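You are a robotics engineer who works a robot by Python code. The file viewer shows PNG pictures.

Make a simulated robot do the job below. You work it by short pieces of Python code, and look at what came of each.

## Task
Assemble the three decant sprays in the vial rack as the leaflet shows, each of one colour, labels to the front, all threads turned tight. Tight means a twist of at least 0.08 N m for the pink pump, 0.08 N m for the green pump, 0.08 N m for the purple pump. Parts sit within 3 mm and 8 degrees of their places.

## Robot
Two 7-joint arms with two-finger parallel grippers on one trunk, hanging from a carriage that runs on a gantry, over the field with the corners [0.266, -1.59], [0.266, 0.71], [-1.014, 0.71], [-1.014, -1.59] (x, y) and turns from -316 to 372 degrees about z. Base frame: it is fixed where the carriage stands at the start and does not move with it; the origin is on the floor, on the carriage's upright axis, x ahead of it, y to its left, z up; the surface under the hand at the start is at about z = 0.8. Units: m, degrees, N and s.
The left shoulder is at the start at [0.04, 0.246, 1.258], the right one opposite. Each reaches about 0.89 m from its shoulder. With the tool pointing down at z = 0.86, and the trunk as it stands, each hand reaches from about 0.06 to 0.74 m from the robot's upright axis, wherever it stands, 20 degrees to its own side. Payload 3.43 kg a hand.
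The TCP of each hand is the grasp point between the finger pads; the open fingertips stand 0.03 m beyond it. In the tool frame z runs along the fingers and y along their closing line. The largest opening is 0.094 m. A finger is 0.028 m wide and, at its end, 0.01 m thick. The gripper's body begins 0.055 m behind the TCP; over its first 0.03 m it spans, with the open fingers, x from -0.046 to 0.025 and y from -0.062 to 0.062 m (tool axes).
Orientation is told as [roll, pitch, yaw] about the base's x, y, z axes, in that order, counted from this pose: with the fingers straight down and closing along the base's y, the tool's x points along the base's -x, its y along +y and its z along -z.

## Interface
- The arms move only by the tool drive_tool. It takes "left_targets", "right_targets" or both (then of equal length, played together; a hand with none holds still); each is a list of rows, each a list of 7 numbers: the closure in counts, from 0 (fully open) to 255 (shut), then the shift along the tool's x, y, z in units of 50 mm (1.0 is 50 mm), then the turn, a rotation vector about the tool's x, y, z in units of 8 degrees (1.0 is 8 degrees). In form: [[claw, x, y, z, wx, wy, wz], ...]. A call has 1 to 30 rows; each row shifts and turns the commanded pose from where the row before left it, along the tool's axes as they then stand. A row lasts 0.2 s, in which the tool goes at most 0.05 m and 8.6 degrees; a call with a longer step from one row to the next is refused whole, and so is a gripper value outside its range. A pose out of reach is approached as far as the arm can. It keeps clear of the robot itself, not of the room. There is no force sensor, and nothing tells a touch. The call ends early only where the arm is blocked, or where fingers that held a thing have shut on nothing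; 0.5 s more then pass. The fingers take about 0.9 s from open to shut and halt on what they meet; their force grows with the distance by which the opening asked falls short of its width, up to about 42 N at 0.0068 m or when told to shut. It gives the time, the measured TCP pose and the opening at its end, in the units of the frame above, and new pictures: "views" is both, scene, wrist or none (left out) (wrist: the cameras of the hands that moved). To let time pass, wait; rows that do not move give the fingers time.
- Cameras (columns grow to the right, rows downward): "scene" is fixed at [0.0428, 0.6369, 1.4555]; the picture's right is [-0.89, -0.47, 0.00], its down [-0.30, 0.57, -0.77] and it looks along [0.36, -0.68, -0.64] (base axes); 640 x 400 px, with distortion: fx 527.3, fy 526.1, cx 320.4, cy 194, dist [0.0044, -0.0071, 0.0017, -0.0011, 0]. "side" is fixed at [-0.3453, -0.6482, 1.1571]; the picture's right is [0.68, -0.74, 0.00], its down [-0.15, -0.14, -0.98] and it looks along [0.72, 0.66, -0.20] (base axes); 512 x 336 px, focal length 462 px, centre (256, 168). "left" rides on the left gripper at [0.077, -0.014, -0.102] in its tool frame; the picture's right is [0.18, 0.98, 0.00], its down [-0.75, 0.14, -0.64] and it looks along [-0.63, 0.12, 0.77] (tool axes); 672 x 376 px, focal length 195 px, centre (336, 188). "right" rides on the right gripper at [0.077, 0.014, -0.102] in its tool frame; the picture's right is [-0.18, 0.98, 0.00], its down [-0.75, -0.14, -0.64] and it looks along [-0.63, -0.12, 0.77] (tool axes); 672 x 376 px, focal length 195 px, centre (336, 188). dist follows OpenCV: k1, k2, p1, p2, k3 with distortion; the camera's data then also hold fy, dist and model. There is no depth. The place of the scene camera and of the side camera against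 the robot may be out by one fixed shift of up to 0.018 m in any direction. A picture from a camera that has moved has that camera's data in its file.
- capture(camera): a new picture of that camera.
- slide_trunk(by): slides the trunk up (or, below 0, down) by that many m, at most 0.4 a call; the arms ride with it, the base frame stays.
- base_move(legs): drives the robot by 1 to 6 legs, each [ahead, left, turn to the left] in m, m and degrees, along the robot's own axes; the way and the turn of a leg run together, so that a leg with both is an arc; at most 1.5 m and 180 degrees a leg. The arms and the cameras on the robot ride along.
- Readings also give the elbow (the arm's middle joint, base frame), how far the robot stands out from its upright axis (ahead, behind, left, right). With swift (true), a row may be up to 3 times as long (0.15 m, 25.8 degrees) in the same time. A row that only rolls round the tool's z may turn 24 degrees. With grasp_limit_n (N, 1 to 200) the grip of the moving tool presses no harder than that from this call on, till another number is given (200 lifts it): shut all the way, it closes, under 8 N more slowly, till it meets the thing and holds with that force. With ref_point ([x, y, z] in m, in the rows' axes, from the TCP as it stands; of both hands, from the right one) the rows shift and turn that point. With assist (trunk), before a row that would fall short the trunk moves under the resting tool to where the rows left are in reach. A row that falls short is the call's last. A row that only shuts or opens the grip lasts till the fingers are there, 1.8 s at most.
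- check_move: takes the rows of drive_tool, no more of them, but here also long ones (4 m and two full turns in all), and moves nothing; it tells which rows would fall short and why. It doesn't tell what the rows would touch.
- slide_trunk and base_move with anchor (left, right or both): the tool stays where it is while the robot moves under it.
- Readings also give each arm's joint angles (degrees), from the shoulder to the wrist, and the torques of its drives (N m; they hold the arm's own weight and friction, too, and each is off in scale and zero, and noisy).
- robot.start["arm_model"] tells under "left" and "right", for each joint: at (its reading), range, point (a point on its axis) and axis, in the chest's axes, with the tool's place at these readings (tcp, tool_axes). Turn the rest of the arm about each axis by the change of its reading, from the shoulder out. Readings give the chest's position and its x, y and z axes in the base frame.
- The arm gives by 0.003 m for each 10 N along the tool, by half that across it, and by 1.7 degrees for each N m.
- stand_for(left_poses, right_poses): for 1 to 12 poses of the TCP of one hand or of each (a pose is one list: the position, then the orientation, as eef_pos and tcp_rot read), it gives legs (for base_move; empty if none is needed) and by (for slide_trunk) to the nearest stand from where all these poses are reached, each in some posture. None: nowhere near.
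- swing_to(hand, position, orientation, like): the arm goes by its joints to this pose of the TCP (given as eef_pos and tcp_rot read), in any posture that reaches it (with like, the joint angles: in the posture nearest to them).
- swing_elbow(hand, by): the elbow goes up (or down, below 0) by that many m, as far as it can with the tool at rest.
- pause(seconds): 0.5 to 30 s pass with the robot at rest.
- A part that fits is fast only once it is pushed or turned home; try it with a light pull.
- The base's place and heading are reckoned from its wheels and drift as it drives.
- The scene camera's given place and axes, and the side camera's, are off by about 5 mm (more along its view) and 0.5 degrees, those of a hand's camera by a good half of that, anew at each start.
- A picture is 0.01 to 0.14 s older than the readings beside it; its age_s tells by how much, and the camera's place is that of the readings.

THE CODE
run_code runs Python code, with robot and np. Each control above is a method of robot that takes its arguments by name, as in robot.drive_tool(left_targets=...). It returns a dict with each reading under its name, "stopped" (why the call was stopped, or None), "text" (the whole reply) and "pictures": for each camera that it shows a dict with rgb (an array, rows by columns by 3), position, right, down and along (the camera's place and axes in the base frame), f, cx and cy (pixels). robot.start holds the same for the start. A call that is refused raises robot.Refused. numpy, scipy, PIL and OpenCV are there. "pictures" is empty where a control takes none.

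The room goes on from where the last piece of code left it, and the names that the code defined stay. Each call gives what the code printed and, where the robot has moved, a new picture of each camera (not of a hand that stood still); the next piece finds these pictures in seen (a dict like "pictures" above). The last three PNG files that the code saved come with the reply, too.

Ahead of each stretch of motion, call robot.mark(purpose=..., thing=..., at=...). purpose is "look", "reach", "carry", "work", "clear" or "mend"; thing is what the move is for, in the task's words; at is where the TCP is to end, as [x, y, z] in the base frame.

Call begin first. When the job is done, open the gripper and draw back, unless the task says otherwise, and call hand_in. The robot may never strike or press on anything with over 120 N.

Request:
begin()

```text
The code runs in /workdir/runs/start0.
time: 0.0
left_eef_pos: [0.3808, 0.0903, 1.1694]
left_tcp_rot: [0.1, 0.0, 0.0]
left_gripper_width: 0.0939
left_joint angles: [147.8, 20.7, -123.5, 121.0, -53.8, 41.0, -172.5]
left_joint torques: [13.05, -0.6, 5.97, -4.31, -0.13, 0.13, -0.01]
left_elbow: [0.2293, 0.3398, 1.5261]
right_eef_pos: [0.3968, -0.3593, 1.1551]
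right_tcp_rot: [0.0, 0.0, 0.0]
right_gripper_width: 0.0939
right_joint angles: [-14.1, 135.1, 19.6, 121.2, -63.9, 36.0, 143.6]
right_joint torques: [12.15, 9.43, 7.26, -5.27, -0.03, -0.04, 0.05]
right_elbow: [0.1254, -0.4762, 1.4902]
trunk travel left (down, up): [-0.491, 0.29]
robot x, y, heading: [0.0004, 0.0025, 0.3]
stands out: [0.45, 0.094, 0.416, 0.561]
chest position: [0.0002, 0.0004, 1.2576]
chest axes: [[1.0, 0.0, 0.0], [0.0, 1.0, 0.0], [0.0, 0.0, 1.0]]
at 0 s; pictures: scene, right, left, side
```

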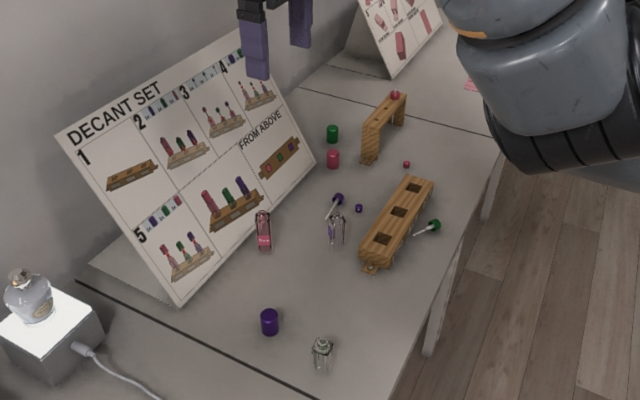

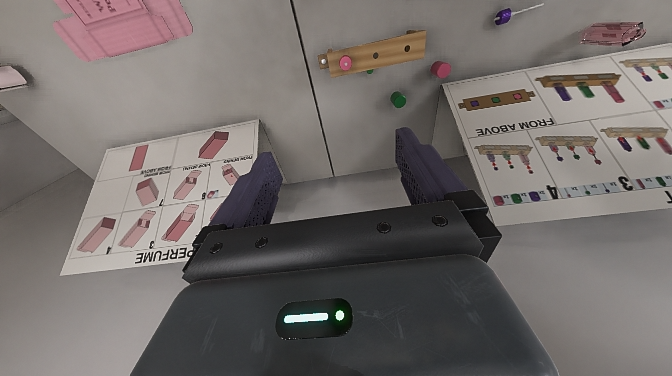

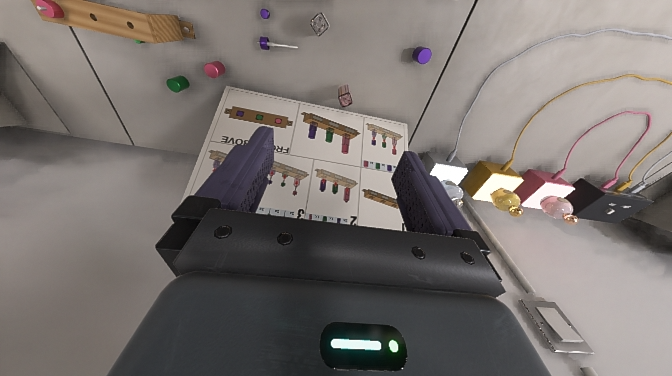

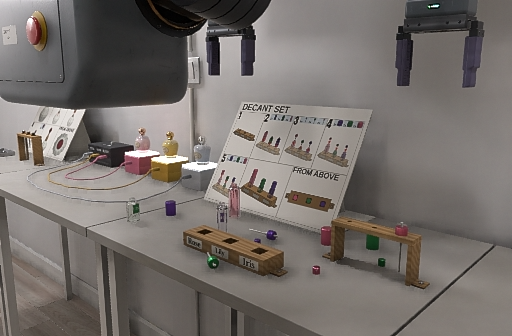

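```python
from PIL import Image
import cv2, json
print(robot.start.keys())
P=robot.start['pictures']
for k,v in P.items():
    print(k,{a:(b if a!='rgb' else b.shape) for a,b in v.items()})
print(robot.start['arm_model'])
def crop(im,box,s,name):
    I=Image.fromarray(im).crop(box); I=I.resize((int(I.width*s),int(I.height*s)),Image.LANCZOS); I.save(name)
crop(P['scene']['rgb'],(50,20,330,310),4,'a.png')
crop(P['scene']['rgb'],(240,70,480,390),4,'b.png')
crop(P['side']['rgb'],(110,90,450,300),4,'c.png')
```

```text
dict_keys(['stopped', 'text', 'time', 'left_eef_pos', 'left_tcp_rot', 'left_gripper_width', 'left_joint angles', 'left_joint torques', 'left_elbow', 'right_eef_pos', 'right_tcp_rot', 'right_gripper_width', 'right_joint angles', 'right_joint torques', 'right_elbow', 'trunk travel left (down, up)', 'robot x, y, heading', 'stands out', 'chest position', 'chest axes', 'pictures', 'arm_model'])
scene {'position': array([0.0428, 0.6369, 1.4555]), 'right': array([-0.8851, -0.4654,  0.    ]), 'down': array([-0.2978,  0.5664, -0.7684]), 'along': array([ 0.3576, -0.6802, -0.6399]), 'f': 527.3, 'cx': 320.4, 'cy': 194.0, 'fy': 526.1, 'dist': array([ 0.0044, -0.0071,  0.0017, -0.0011,  0.    ]), 'model': 'radial', 'age_s': 0.086, 'rgb': (400, 640, 3)}
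right {'position': array([ 0.318 , -0.3439,  1.2576]), 'right': array([ 1.840e-01,  9.829e-01, -5.000e-04]), 'down': array([ 0.7533, -0.1406,  0.6425]), 'along': array([ 0.6315, -0.1186, -0.7662]), 'f': 194.7, 'cx': 336.0, 'cy': 188.0, 'age_s': 0.092, 'rgb': (376, 672, 3)}
left {'position': array([0.3048, 0.0759, 1.2714]), 'right': array([-1.849e-01,  9.828e-01,  9.000e-04]), 'down': array([0.7535, 0.1412, 0.6421]), 'along': array([ 0.6309,  0.1194, -0.7666]), 'f': 194.7, 'cx': 336.0, 'cy': 188.0, 'age_s': 0.078, 'rgb': (376, 672, 3)}
side {'position': array([-0.3453, -0.6482,  1.1571]), 'right': array([ 0.6775, -0.7355,  0.    ]), 'down': array([-0.1496, -0.1378, -0.9791]), 'along': array([ 0.7201,  0.6634, -0.2034]), 'f': 461.6, 'cx': 256.0, 'cy': 168.0, 'age_s': 0.08, 'rgb': (336, 512, 3)}
{'left': {'at': [147.8, 20.65, -123.48, 120.96, -53.8, 40.98, -172.46], 'range': [[-66.0, 170.0], [-23.0, 147.0], [-147.0, 147.0], [2.0, 144.0], [-84.0, 84.0], [-115.0, 115.0], [-172.0, 172.0]], 'point': [[0.04, 0.1732, 0.0], [0.04, 0.2462, 0.0], [0.0907, 0.282, 0.0805], [0.2285, 0.3413, 0.2669], [0.3306, 0.0974, 0.1612], [0.3814, 0.0907, 0.1021], [0.3814, 0.0907, 0.0471]], 'axis': [[0.0, -1.0, 0.0], [-0.8462, 0.0, 0.5329], [-0.4987, -0.3527, -0.7918], [0.6021, 0.5162, -0.6092], [-0.7484, 0.099, -0.6558], [0.1311, 0.9914, 0.0001], [0.0, -0.0001, 1.0]], 'slides': [False, False, False, False, False, False, False], 'tcp': [0.3814, 0.0907, -0.0879], 'tool_axes': [[-1.0, -0.0001, 0.0], [-0.0001, 1.0, 0.0001], [0.0, 0.0001, -1.0]]}, 'right': {'at': [-14.14, 135.15, 19.64, 121.2, -63.86, 36.0, 143.62], 'range': [[-66.0, 170.0], [-23.0, 147.0], [-147.0, 147.0], [2.0, 144.0], [-84.0, 84.0], [-115.0, 115.0], [-172.0, 172.0]], 'point': [[0.04, -0.1732, 0.0], [0.04, -0.2462, 0.0], [0.0576, -0.3179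, 0.0699], [0.129, -0.4777, 0.2329], [0.3591, -0.3316, 0.1505], [0.3961, -0.3588, 0.0872], [0.3962, -0.3588, 0.0322]], 'axis': [[0.0, -1.0, 0.0], [-0.9697, 0.0, 0.2443], [0.1732, -0.7053, 0.6874], [-0.1636, 0.6677, 0.7263], [0.6512, -0.4799, 0.5879], [0.5931, 0.8051, 0.0002], [0.0001, 0.0001, -1.0]], 'slides': [False, False, False, False, False, False, False], 'tcp': [0.3962, -0.3588, -0.1028], 'tool_axes': [[-1.0, 0.0001, -0.0001], [0.0001, 1.0, 0.0001], [0.0001, 0.0001, -1.0]]}}
at 0 s; pictures: a.png, b.png, c.png
```

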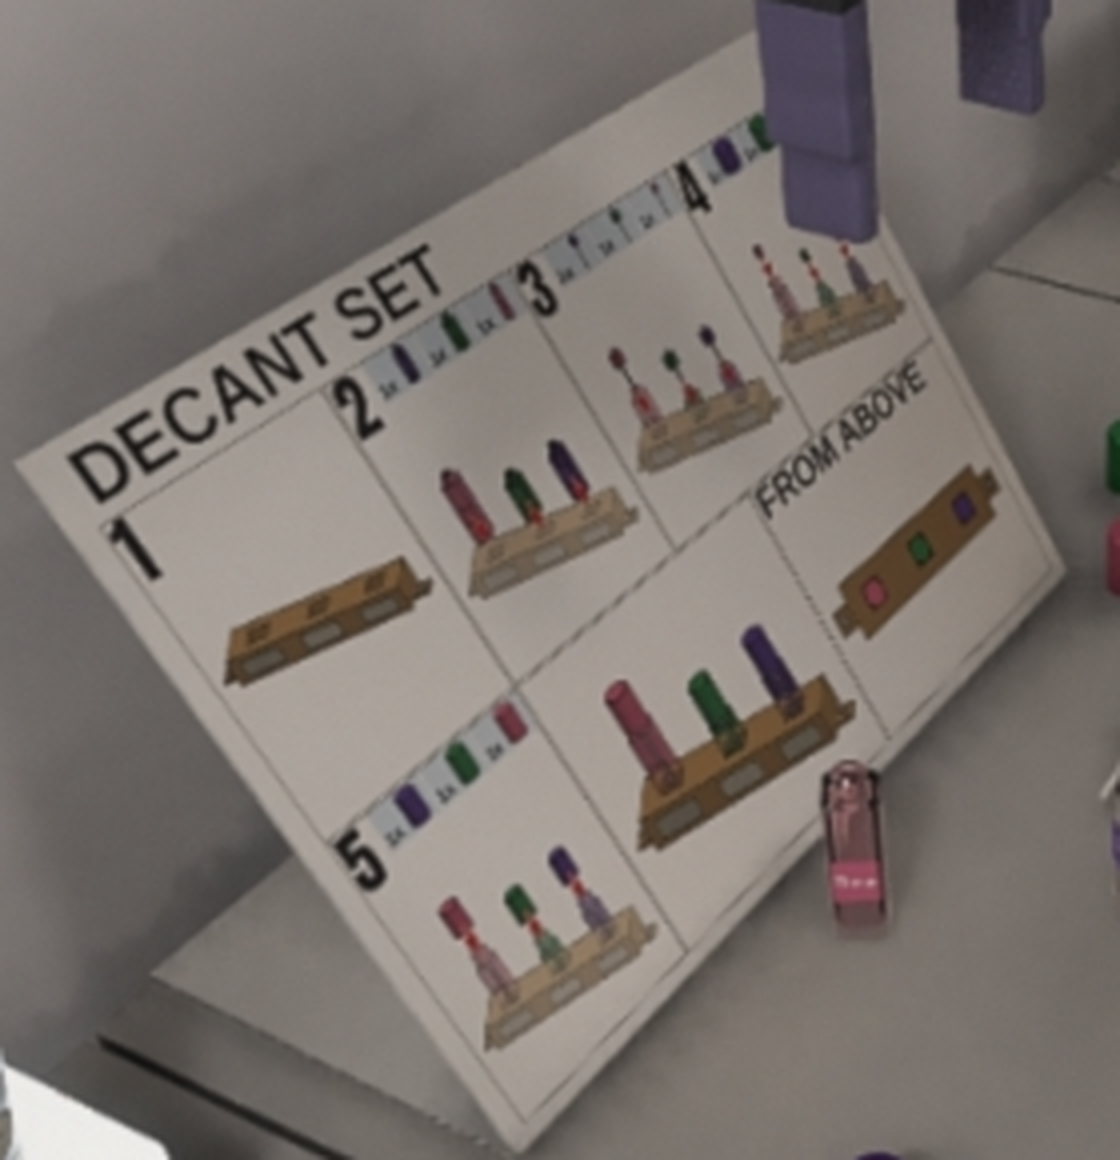

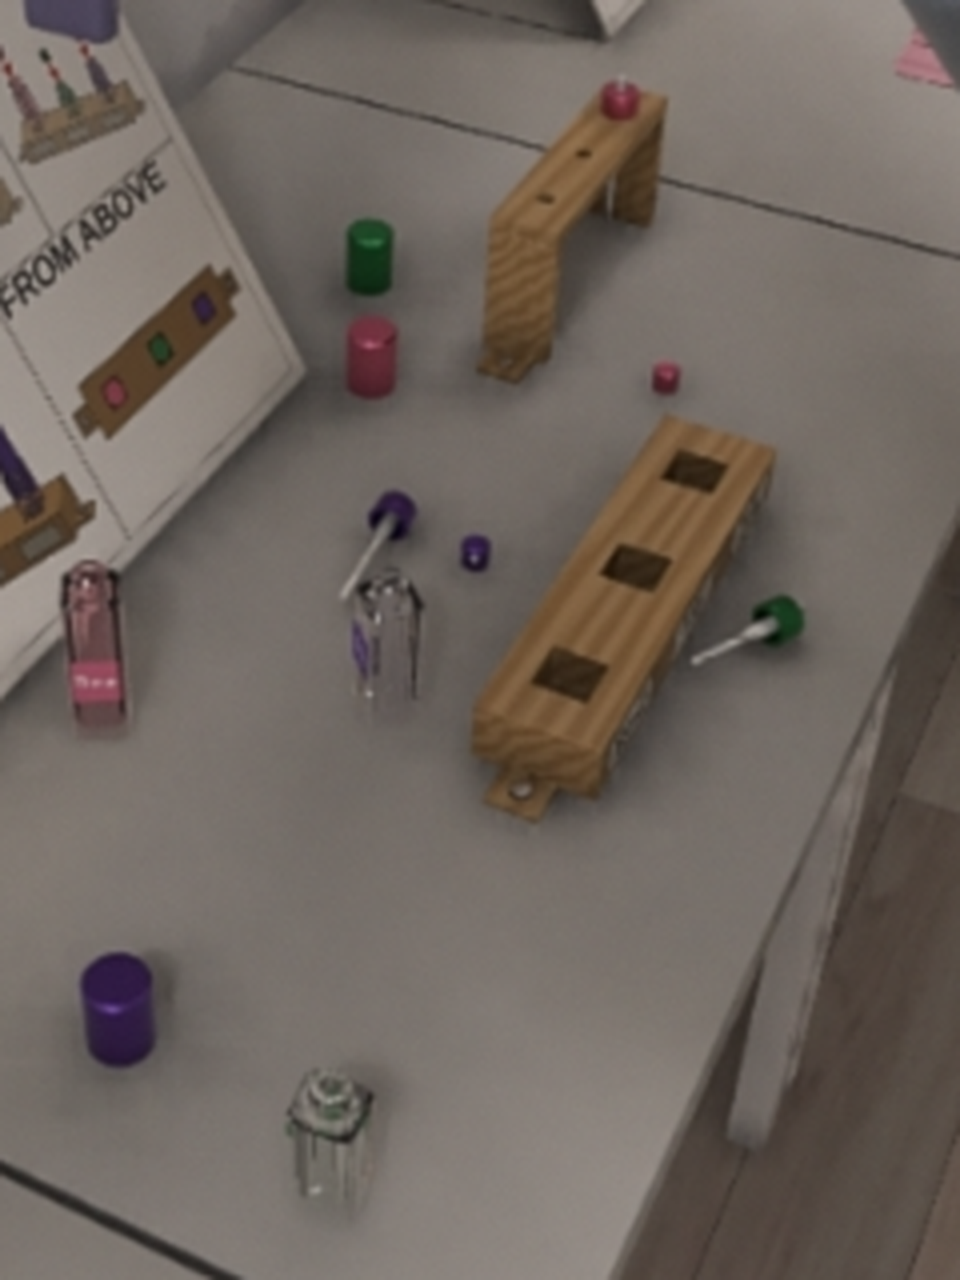

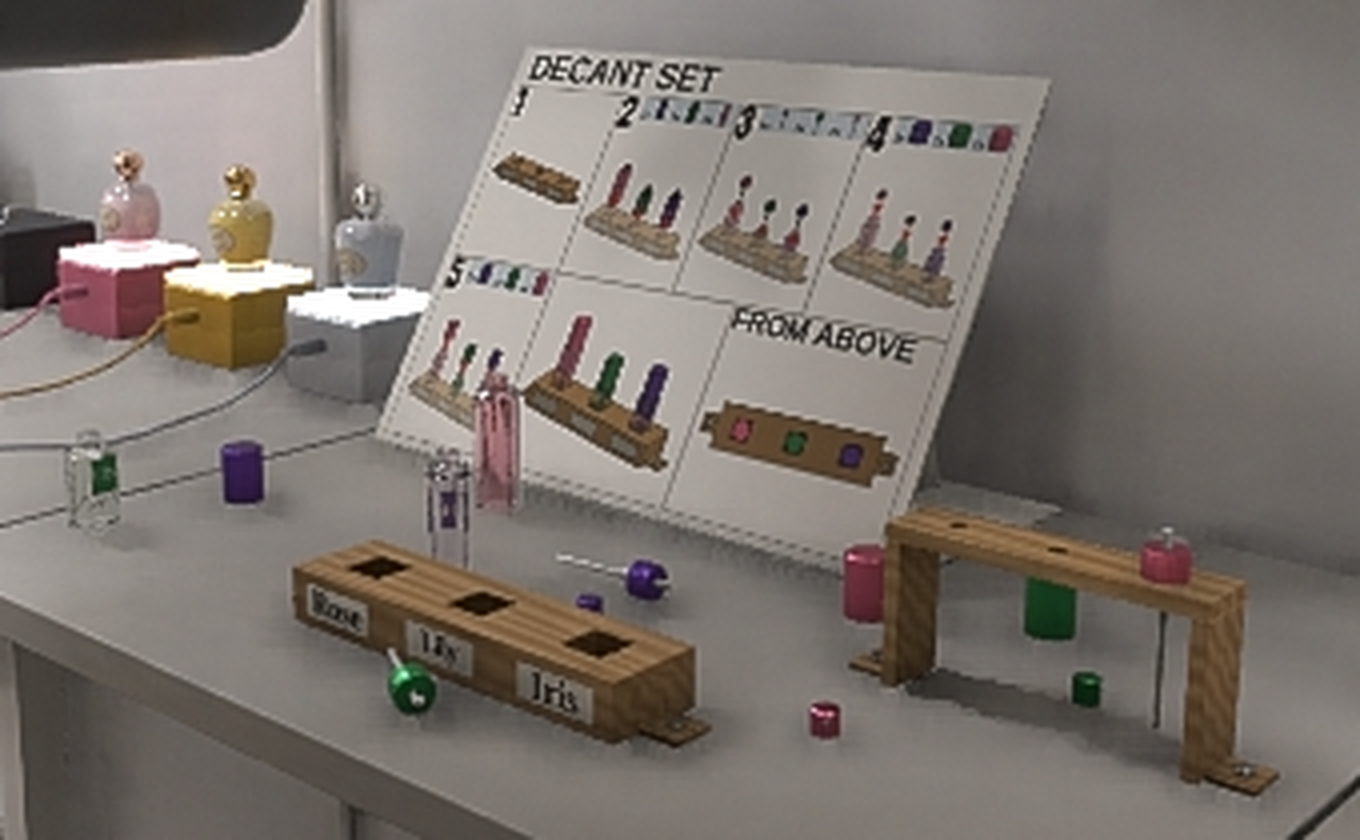

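```python
import time
def avg(cam,n=6):
    ims=[];
    for i in range(n):
        r=robot.capture(camera=cam); p=r['pictures'][cam]; ims.append(p['rgb'].astype(float))
    p=dict(p); p['rgb']=np.clip(np.mean(ims,0)+.5,0,255).astype(np.uint8); p['sd']=np.std(ims,0).mean()
    return p
t=time.time()
S0={c:avg(c) for c in ['scene','side','left','right']}
print(time.time()-t,{c:S0[c]['sd'] for c in S0})
crop(S0['left']['rgb'][::-1,::-1].copy(),(210,130,520,376),4,'a.png')
crop(S0['right']['rgb'][::-1,::-1].copy(),(0,130,380,376),4,'b.png')
crop(S0['side']['rgb'],(110,170,300,290),7,'c.png')
```

```text
8.748084783554077 {'scene': np.float64(0.663745559418063), 'side': np.float64(0.6888271281638284), 'left': np.float64(1.6659374634145845), 'right': np.float64(5.118054984845047)}
at 0 s; pictures: a.png, b.png, c.png
```

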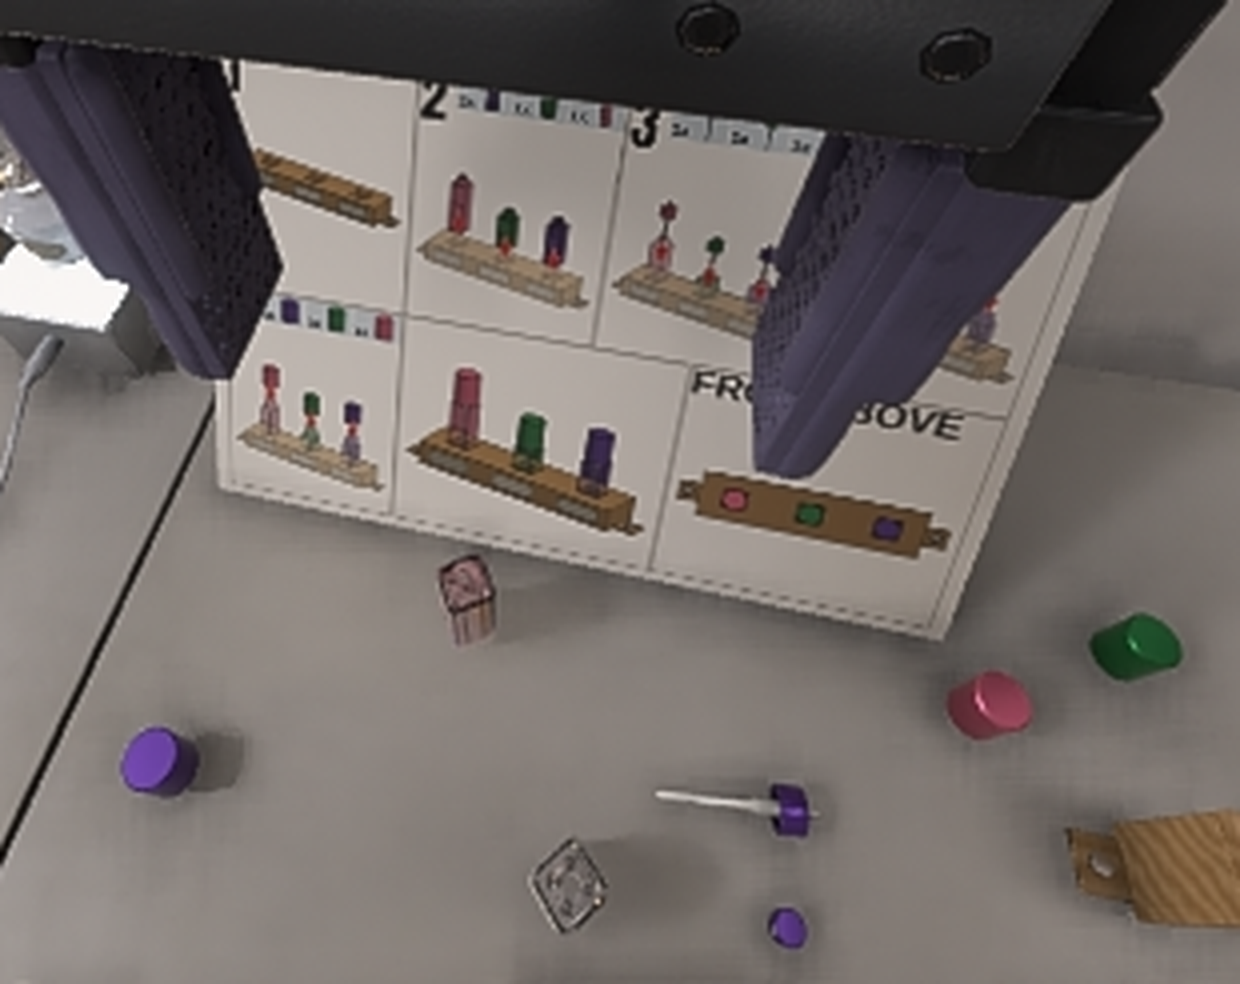

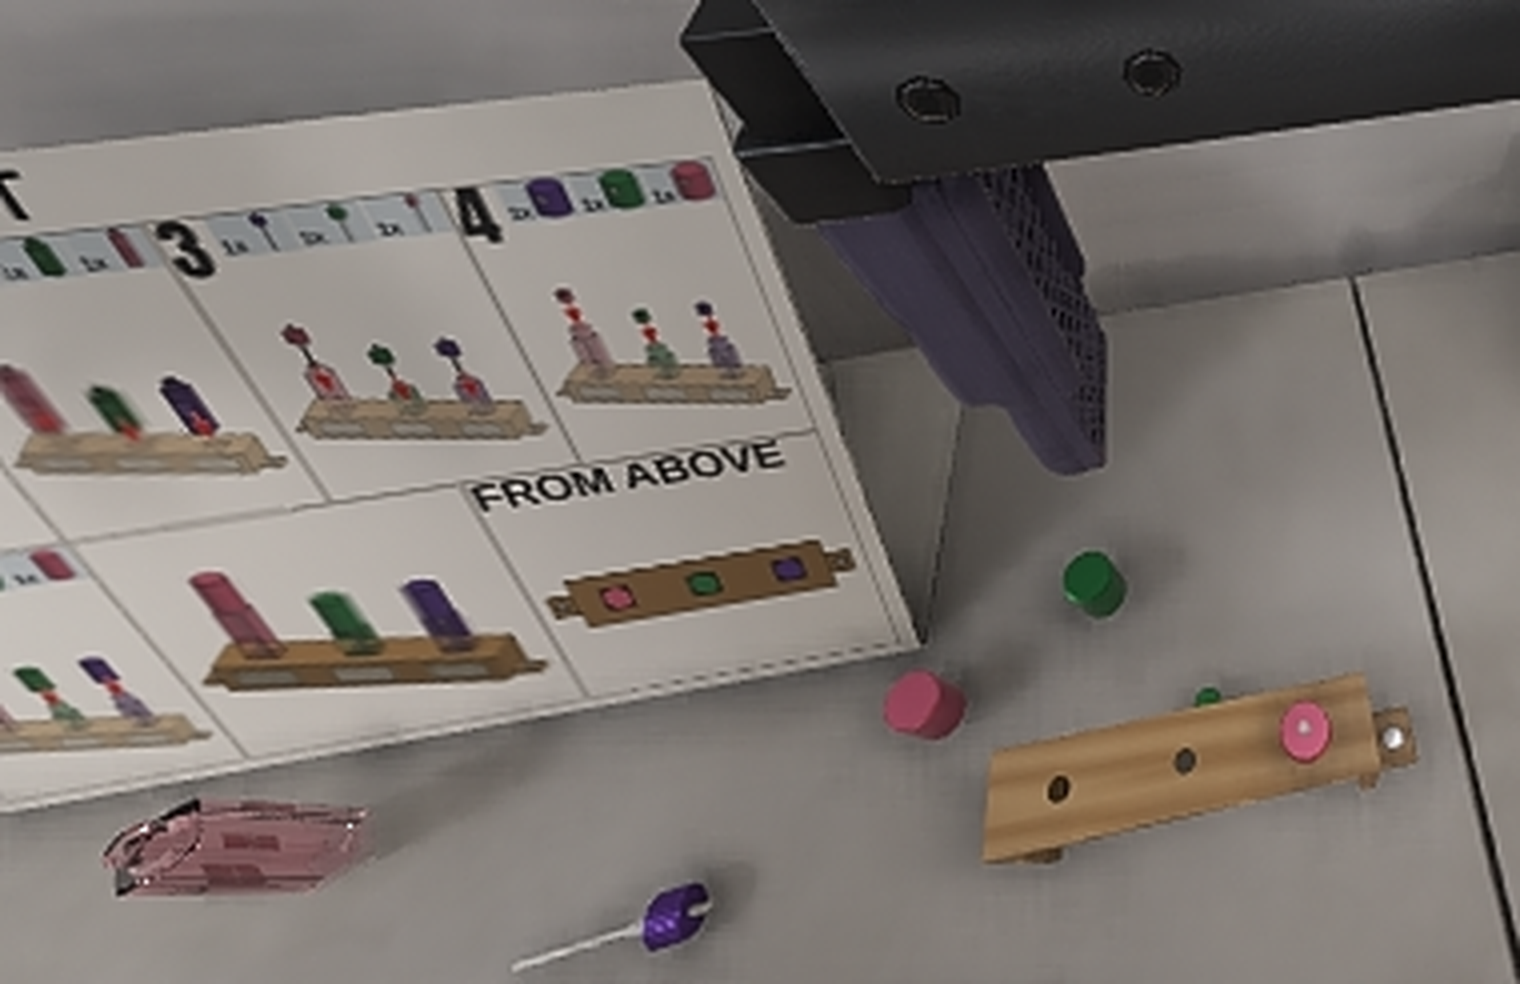

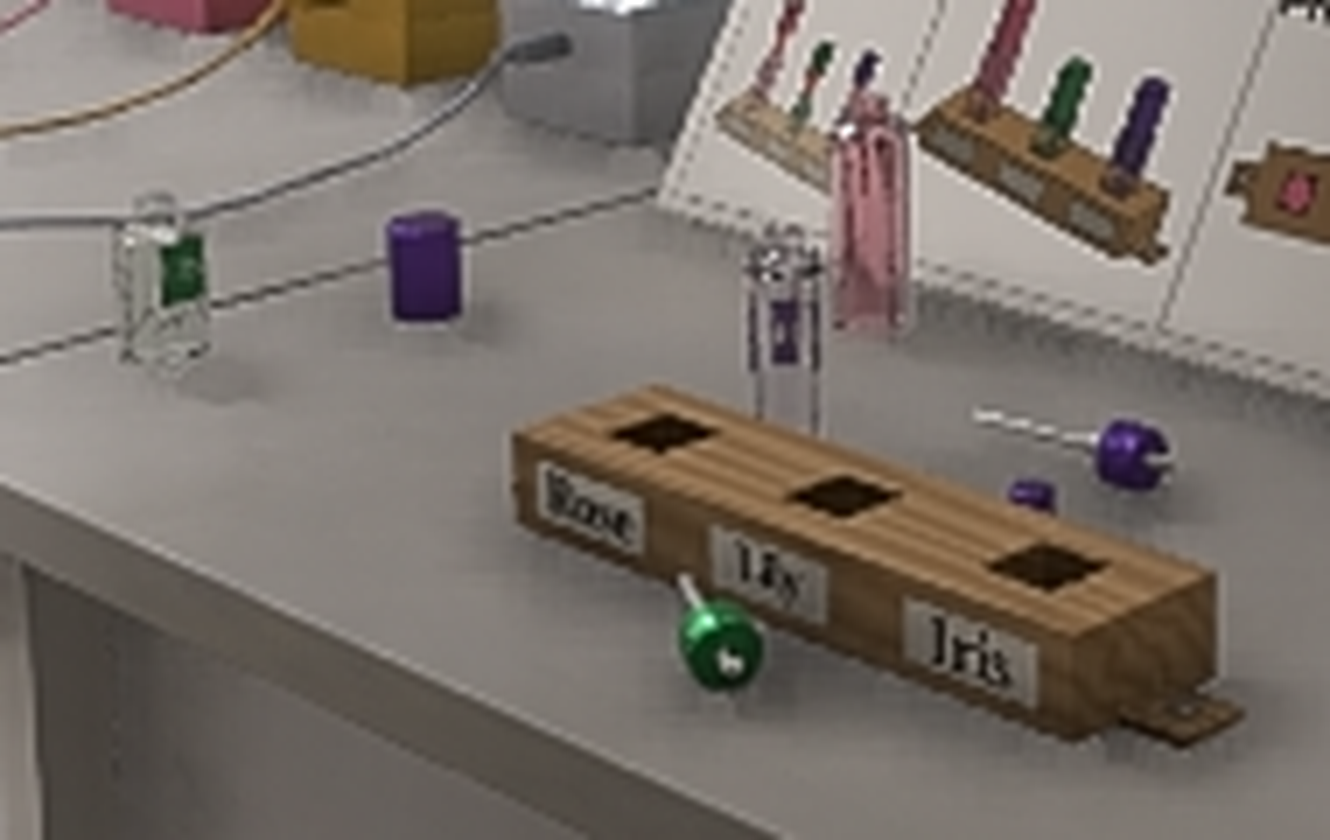

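```python
from PIL import ImageDraw
from scipy.spatial.transform import Rotation as Rot
from scipy.optimize import least_squares
np.set_printoptions(precision=4,suppress=True,linewidth=150)
def camR(p):
    M=np.array([p['right'],p['down'],p['along']],float)
    U,s,Vt=np.linalg.svd(M); return U@Vt
def proj(p,X):
    X=np.atleast_2d(np.array(X,float)); c=(X-p['position'])@camR(p).T
    x=c[:,0]/c[:,2]; y=c[:,1]/c[:,2]
    if 'dist' in p:
        k1,k2,p1,p2,k3=p['dist']; r2=x*x+y*y; k=1+k1*r2+k2*r2**2+k3*r2**3
        x,y=x*k+2*p1*x*y+p2*(r2+2*x*x), y*k+p1*(r2+2*y*y)+2*p2*x*y
    return np.c_[p['f']*x+p['cx'],p.get('fy',p['f'])*y+p['cy']]
def ray(p,uv):
    x=(uv[0]-p['cx'])/p['f']; y=(uv[1]-p['cy'])/p.get('fy',p['f'])
    if 'dist' in p:
        k1,k2,p1,p2,k3=p['dist']; x0,y0=x,y
        for i in range(6):
            r2=x*x+y*y; k=1+k1*r2+k2*r2**2+k3*r2**3
            x,y=(x0-2*p1*x*y-p2*(r2+2*x*x))/k,(y0-p1*(r2+2*y*y)-2*p2*x*y)/k
    d=camR(p).T@np.array([x,y,1.]); return d/np.linalg.norm(d)
def onz(p,uv,z):
    d=ray(p,uv); return p['position']+d*(z-p['position'][2])/d[2]
def tri(obs):
    A=np.zeros((3,3));b=np.zeros(3)
    for p,uv in obs:
        d=ray(p,uv);M=np.eye(3)-np.outer(d,d);A+=M;b+=M@p['position']
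    X=np.linalg.solve(A,b); return X,[np.round(proj(p,X)[0]-uv,1) for p,uv in obs]
# continuous pixel coords: pixel (i,j) covers [i,i+1]
def zoom(p,box,s=None,name=None,pts=None,lines=None,step=None,gain=1.0,gamma=1.0):
    box=[int(round(b)) for b in box]
    im=p['rgb'] if isinstance(p,dict) else p
    if gain!=1 or gamma!=1: im=np.clip(255*(im/255.)**gamma*gain,0,255).astype(np.uint8)
    if s is None: s=max(1,int(min(1100/(box[2]-box[0]),900/(box[3]-box[1]))))
    I=Image.fromarray(im).crop(box); I=I.resize((I.width*s,I.height*s),Image.BICUBIC)
    D=ImageDraw.Draw(I)
    if step is None: step=5 if s>=10 else (10 if s>=5 else 20 if s>=3 else 50)
    for u in range(-(-box[0]//step)*step,box[2],step):
        D.line([((u-box[0])*s,0),((u-box[0])*s,7)],fill=(255,255,0)); D.text(((u-box[0])*s+2,7),str(u),fill=(255,255,0))
        for v in range(-(-box[1]//step)*step,box[3],step):
            x,y=(u-box[0])*s,(v-box[1])*s; D.point([(x,y),(x-1,y),(x+1,y),(x,y-1),(x,y+1)],fill=(255,255,0))
    for v in range(-(-box[1]//step)*step,box[3],step):
        D.line([(0,(v-box[1])*s),(7,(v-box[1])*s)],fill=(255,255,0)); D.text((8,(v-box[1])*s-4),str(v),fill=(255,255,0))
    if pts is not None:
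        for u,v in pts:
            x,y=(u-box[0])*s,(v-box[1])*s; D.line([(x-5,y),(x+5,y)],fill=(0,255,255)); D.line([(x,y-5),(x,y+5)],fill=(0,255,255))
    if lines is not None:
        for L in lines:
            D.line([((u-box[0])*s,(v-box[1])*s) for u,v in L],fill=(0,255,255))
    if name: I.save(name)
    return I
def sheet(ims,name,cols=3):
    w=max(i.width for i in ims);h=max(i.height for i in ims);rows=-(-len(ims)//cols)
    I=Image.new('RGB',(w*min(cols,len(ims))+4*(cols-1),h*rows+4*(rows-1)))
    for k,i in enumerate(ims): I.paste(i,((k%cols)*(w+4),(k//cols)*(h+4)))
    I.save(name)
zoom(S0['scene'],(315,155,455,285),8,'a.png',gain=1.3)
zoom(S0['scene'],(305,80,425,180),10,'b.png',gain=1.3)
zoom(S0['side'],(175,195,300,285),10,'c.png',gain=1.3)
```

```text
at 0 s; pictures: a.png, b.png, c.png
```

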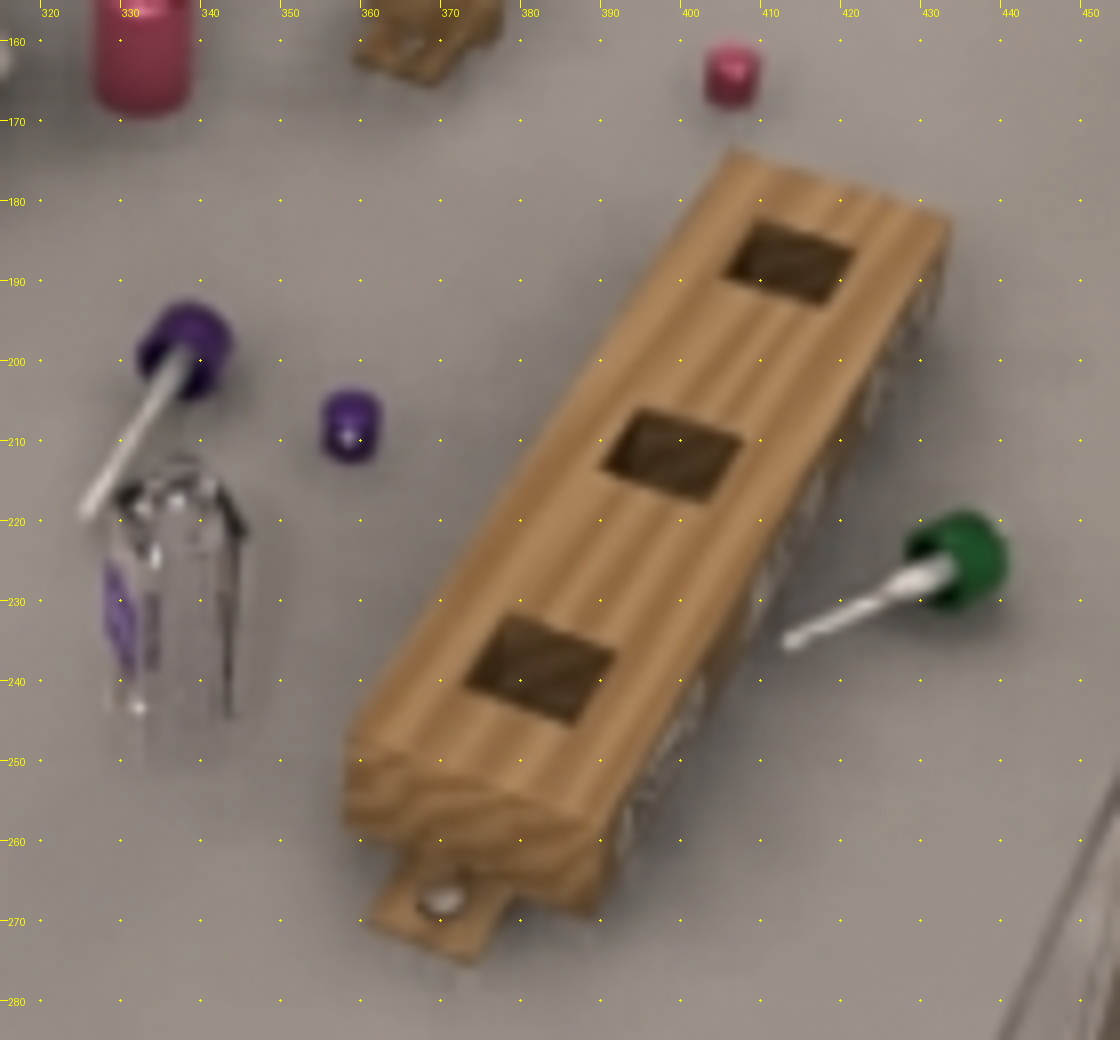

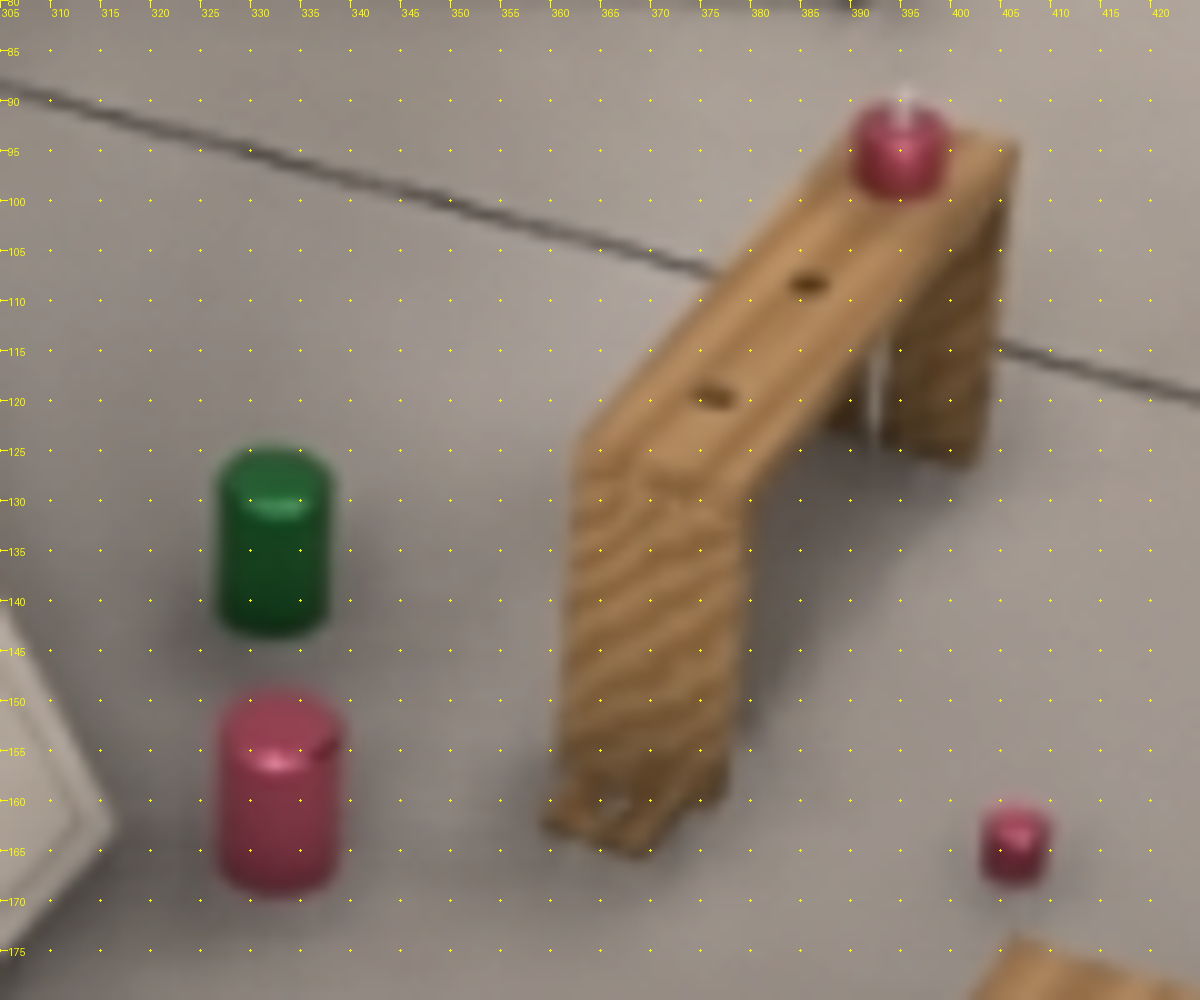

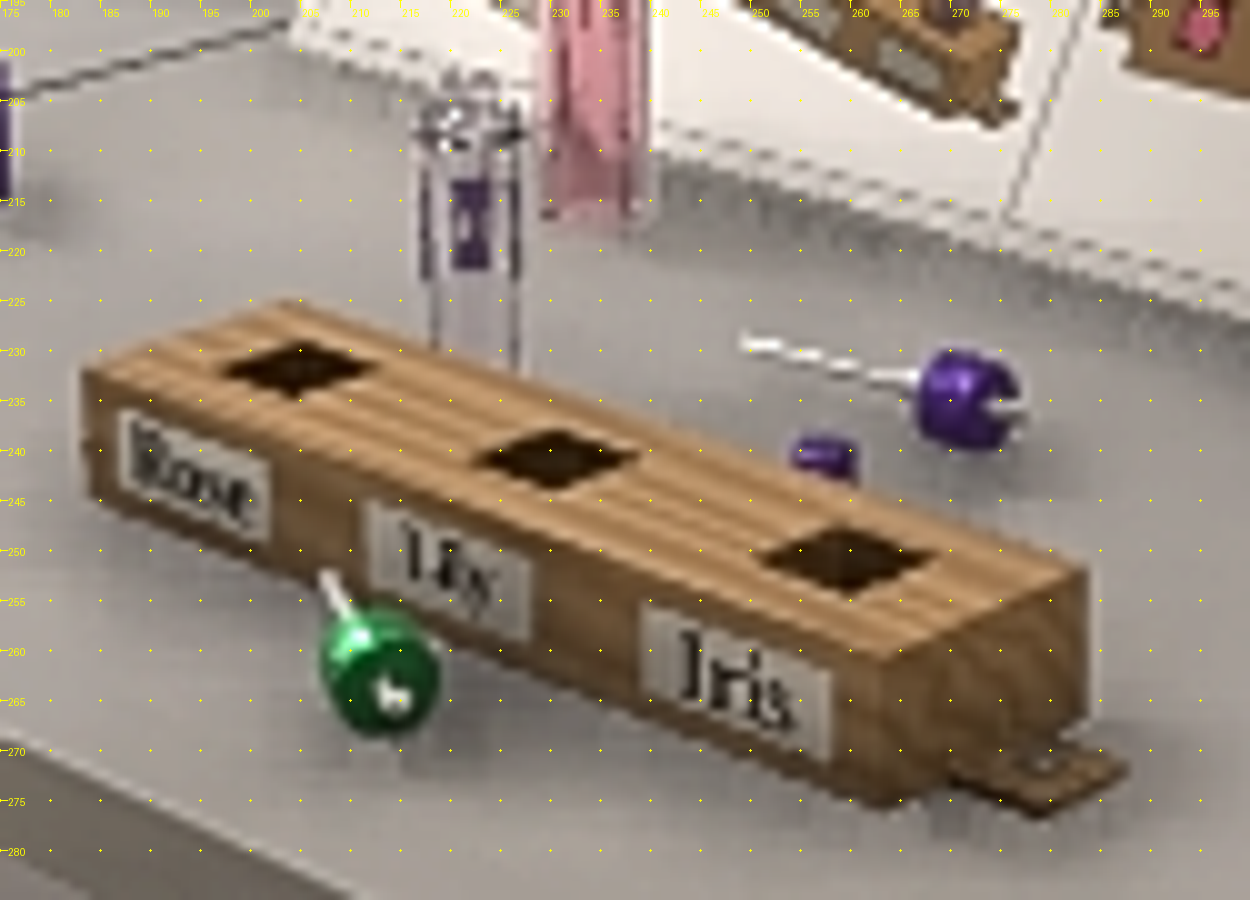

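```python
zoom(S0['side'],(305,205,440,295),9,'a.png',gain=1.3)
zoom(S0['left'],(150,0,360,115),6,'b.png',gain=1.3)
zoom(S0['right'],(305,0,555,120),6,'c.png',gain=1.3)
```

```text
at 0 s; pictures: a.png, b.png, c.png
```

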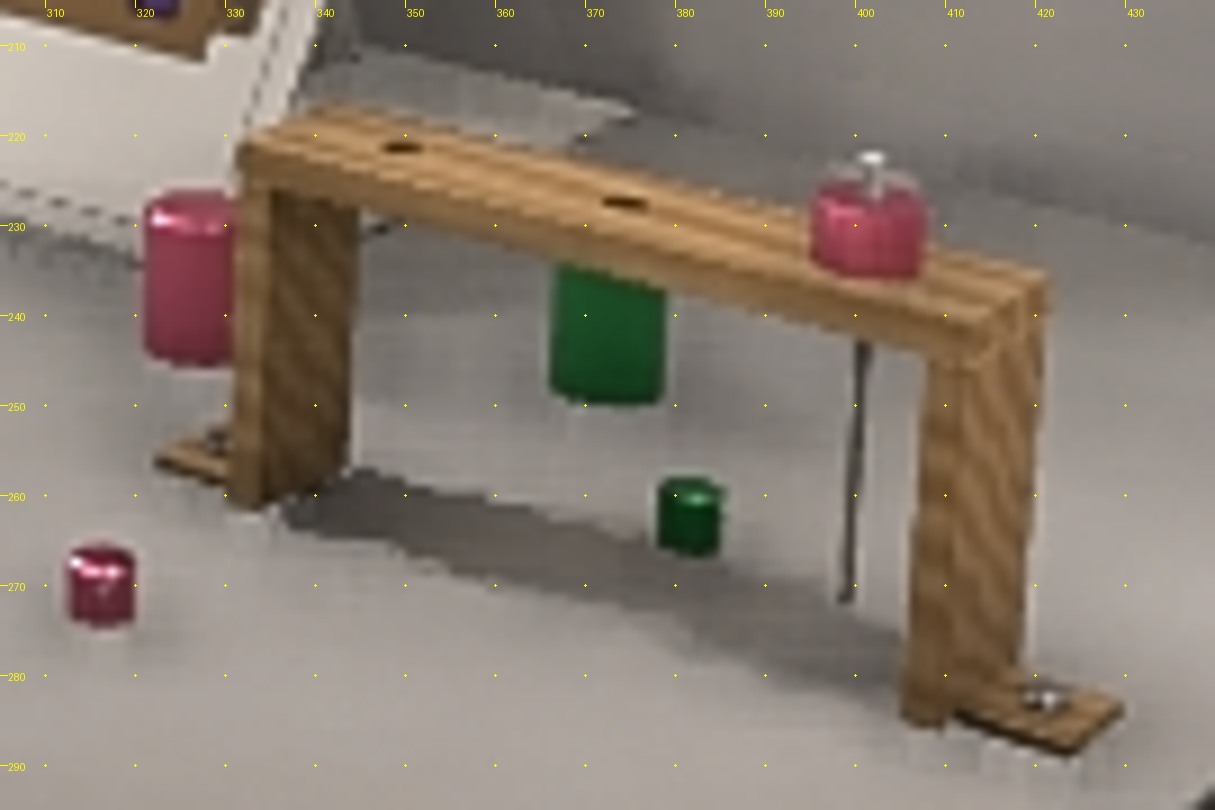

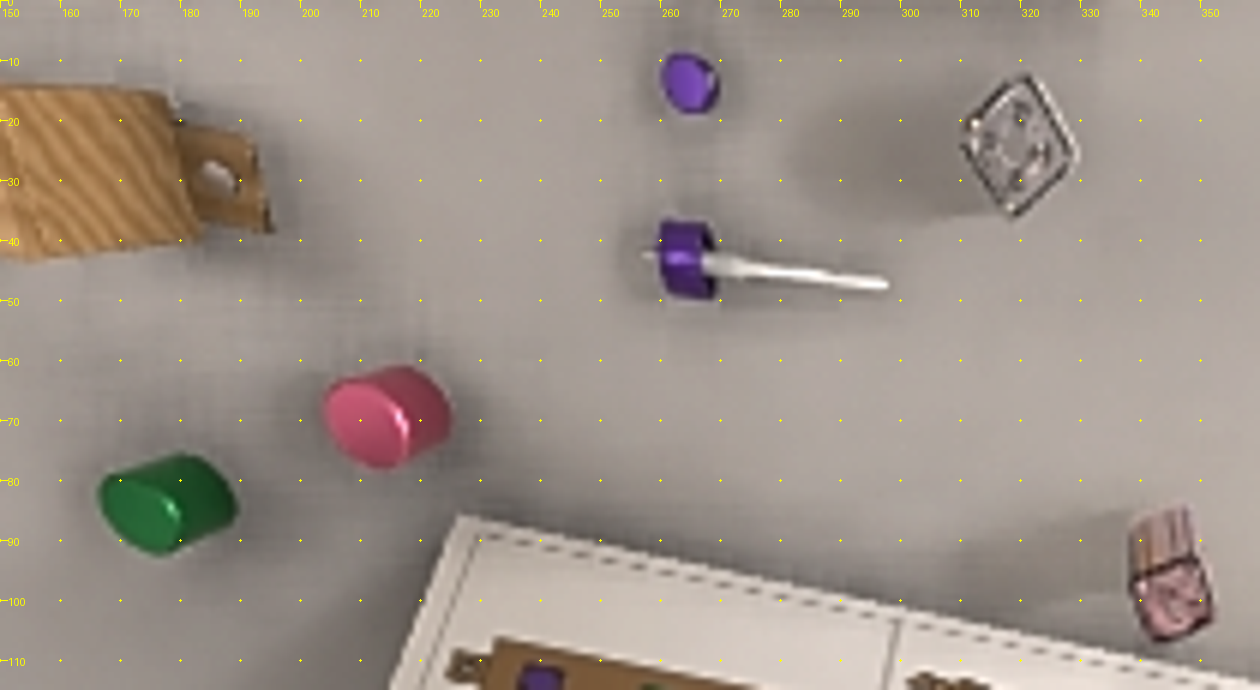

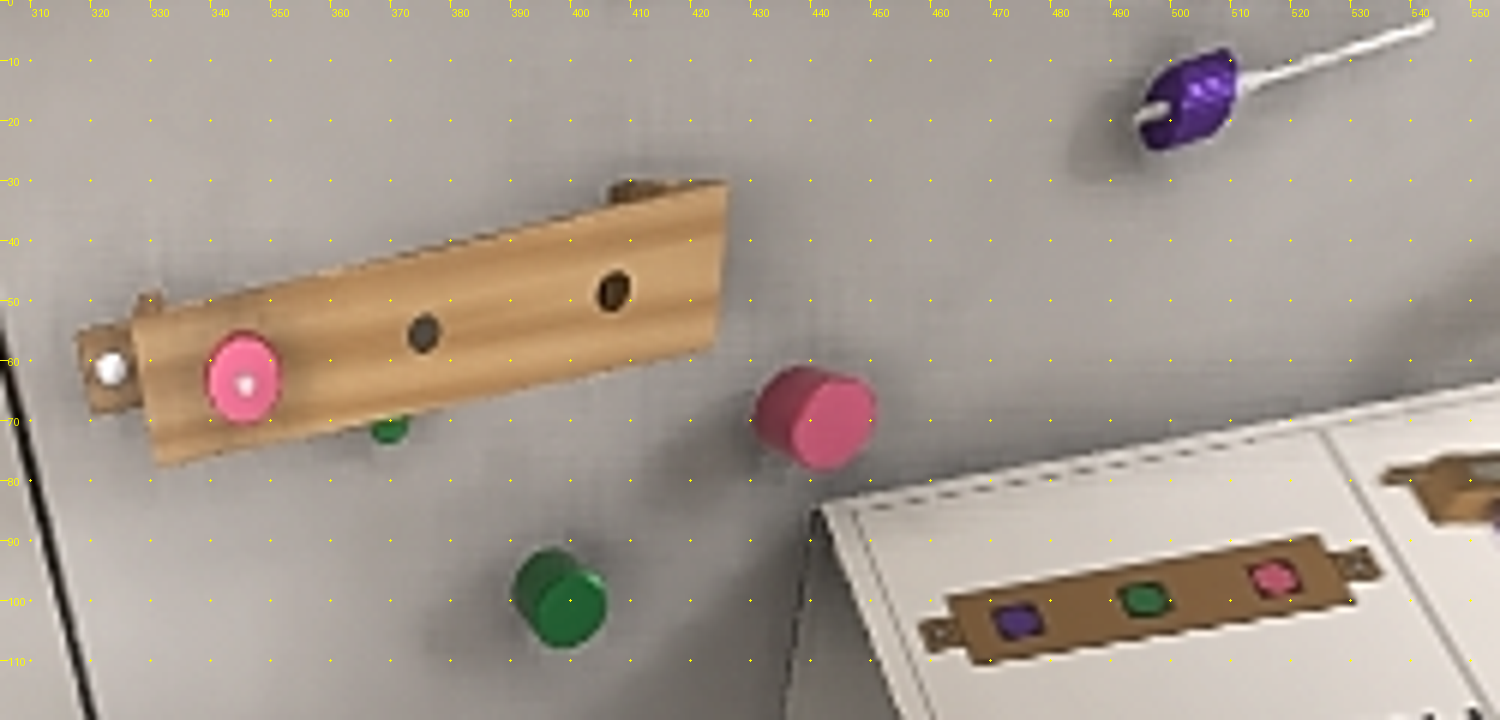

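```python
sheet([zoom(S0['scene'],(245,205,285,260),10,gain=1.3),zoom(S0['scene'],(250,300,290,345),10,gain=1.3),zoom(S0['scene'],(302,330,342,382),10,gain=1.3),
zoom(S0['side'],(210,175,250,235),10,gain=1.3),zoom(S0['side'],(150,185,190,225),10,gain=1.3),zoom(S0['side'],(115,190,155,230),10,gain=1.3)],'a.png')
sheet([zoom(S0['left'],(325,75,365,115),10,gain=1.3),zoom(S0['left'],(400,35,440,75),10,gain=1.3),zoom(S0['left'],(300,5,340,45),10,gain=1.3),
zoom(S0['left'],(390,105,430,145),10,gain=1.3),zoom(S0['scene'],(160,285,200,325),10,gain=1.3),zoom(S0['side'],(190,180,230,220),10,gain=1.)],'b.png')
sheet([zoom(S0['scene'],(40,115,80,155),10,gain=1.3),zoom(S0['side'],(225,85,265,125),10,gain=1.3),zoom(S0['side'],(350,90,390,130),10,gain=1.3),
zoom(S0['right'],(475,205,515,245),10,gain=1.3),zoom(S0['left'],(25,0,85,40),7,gain=1.3),zoom(S0['left'],(85,0,155,55),6,gain=1.3)],'c.png')
```

```text
at 0 s; pictures: a.png, b.png, c.png
```

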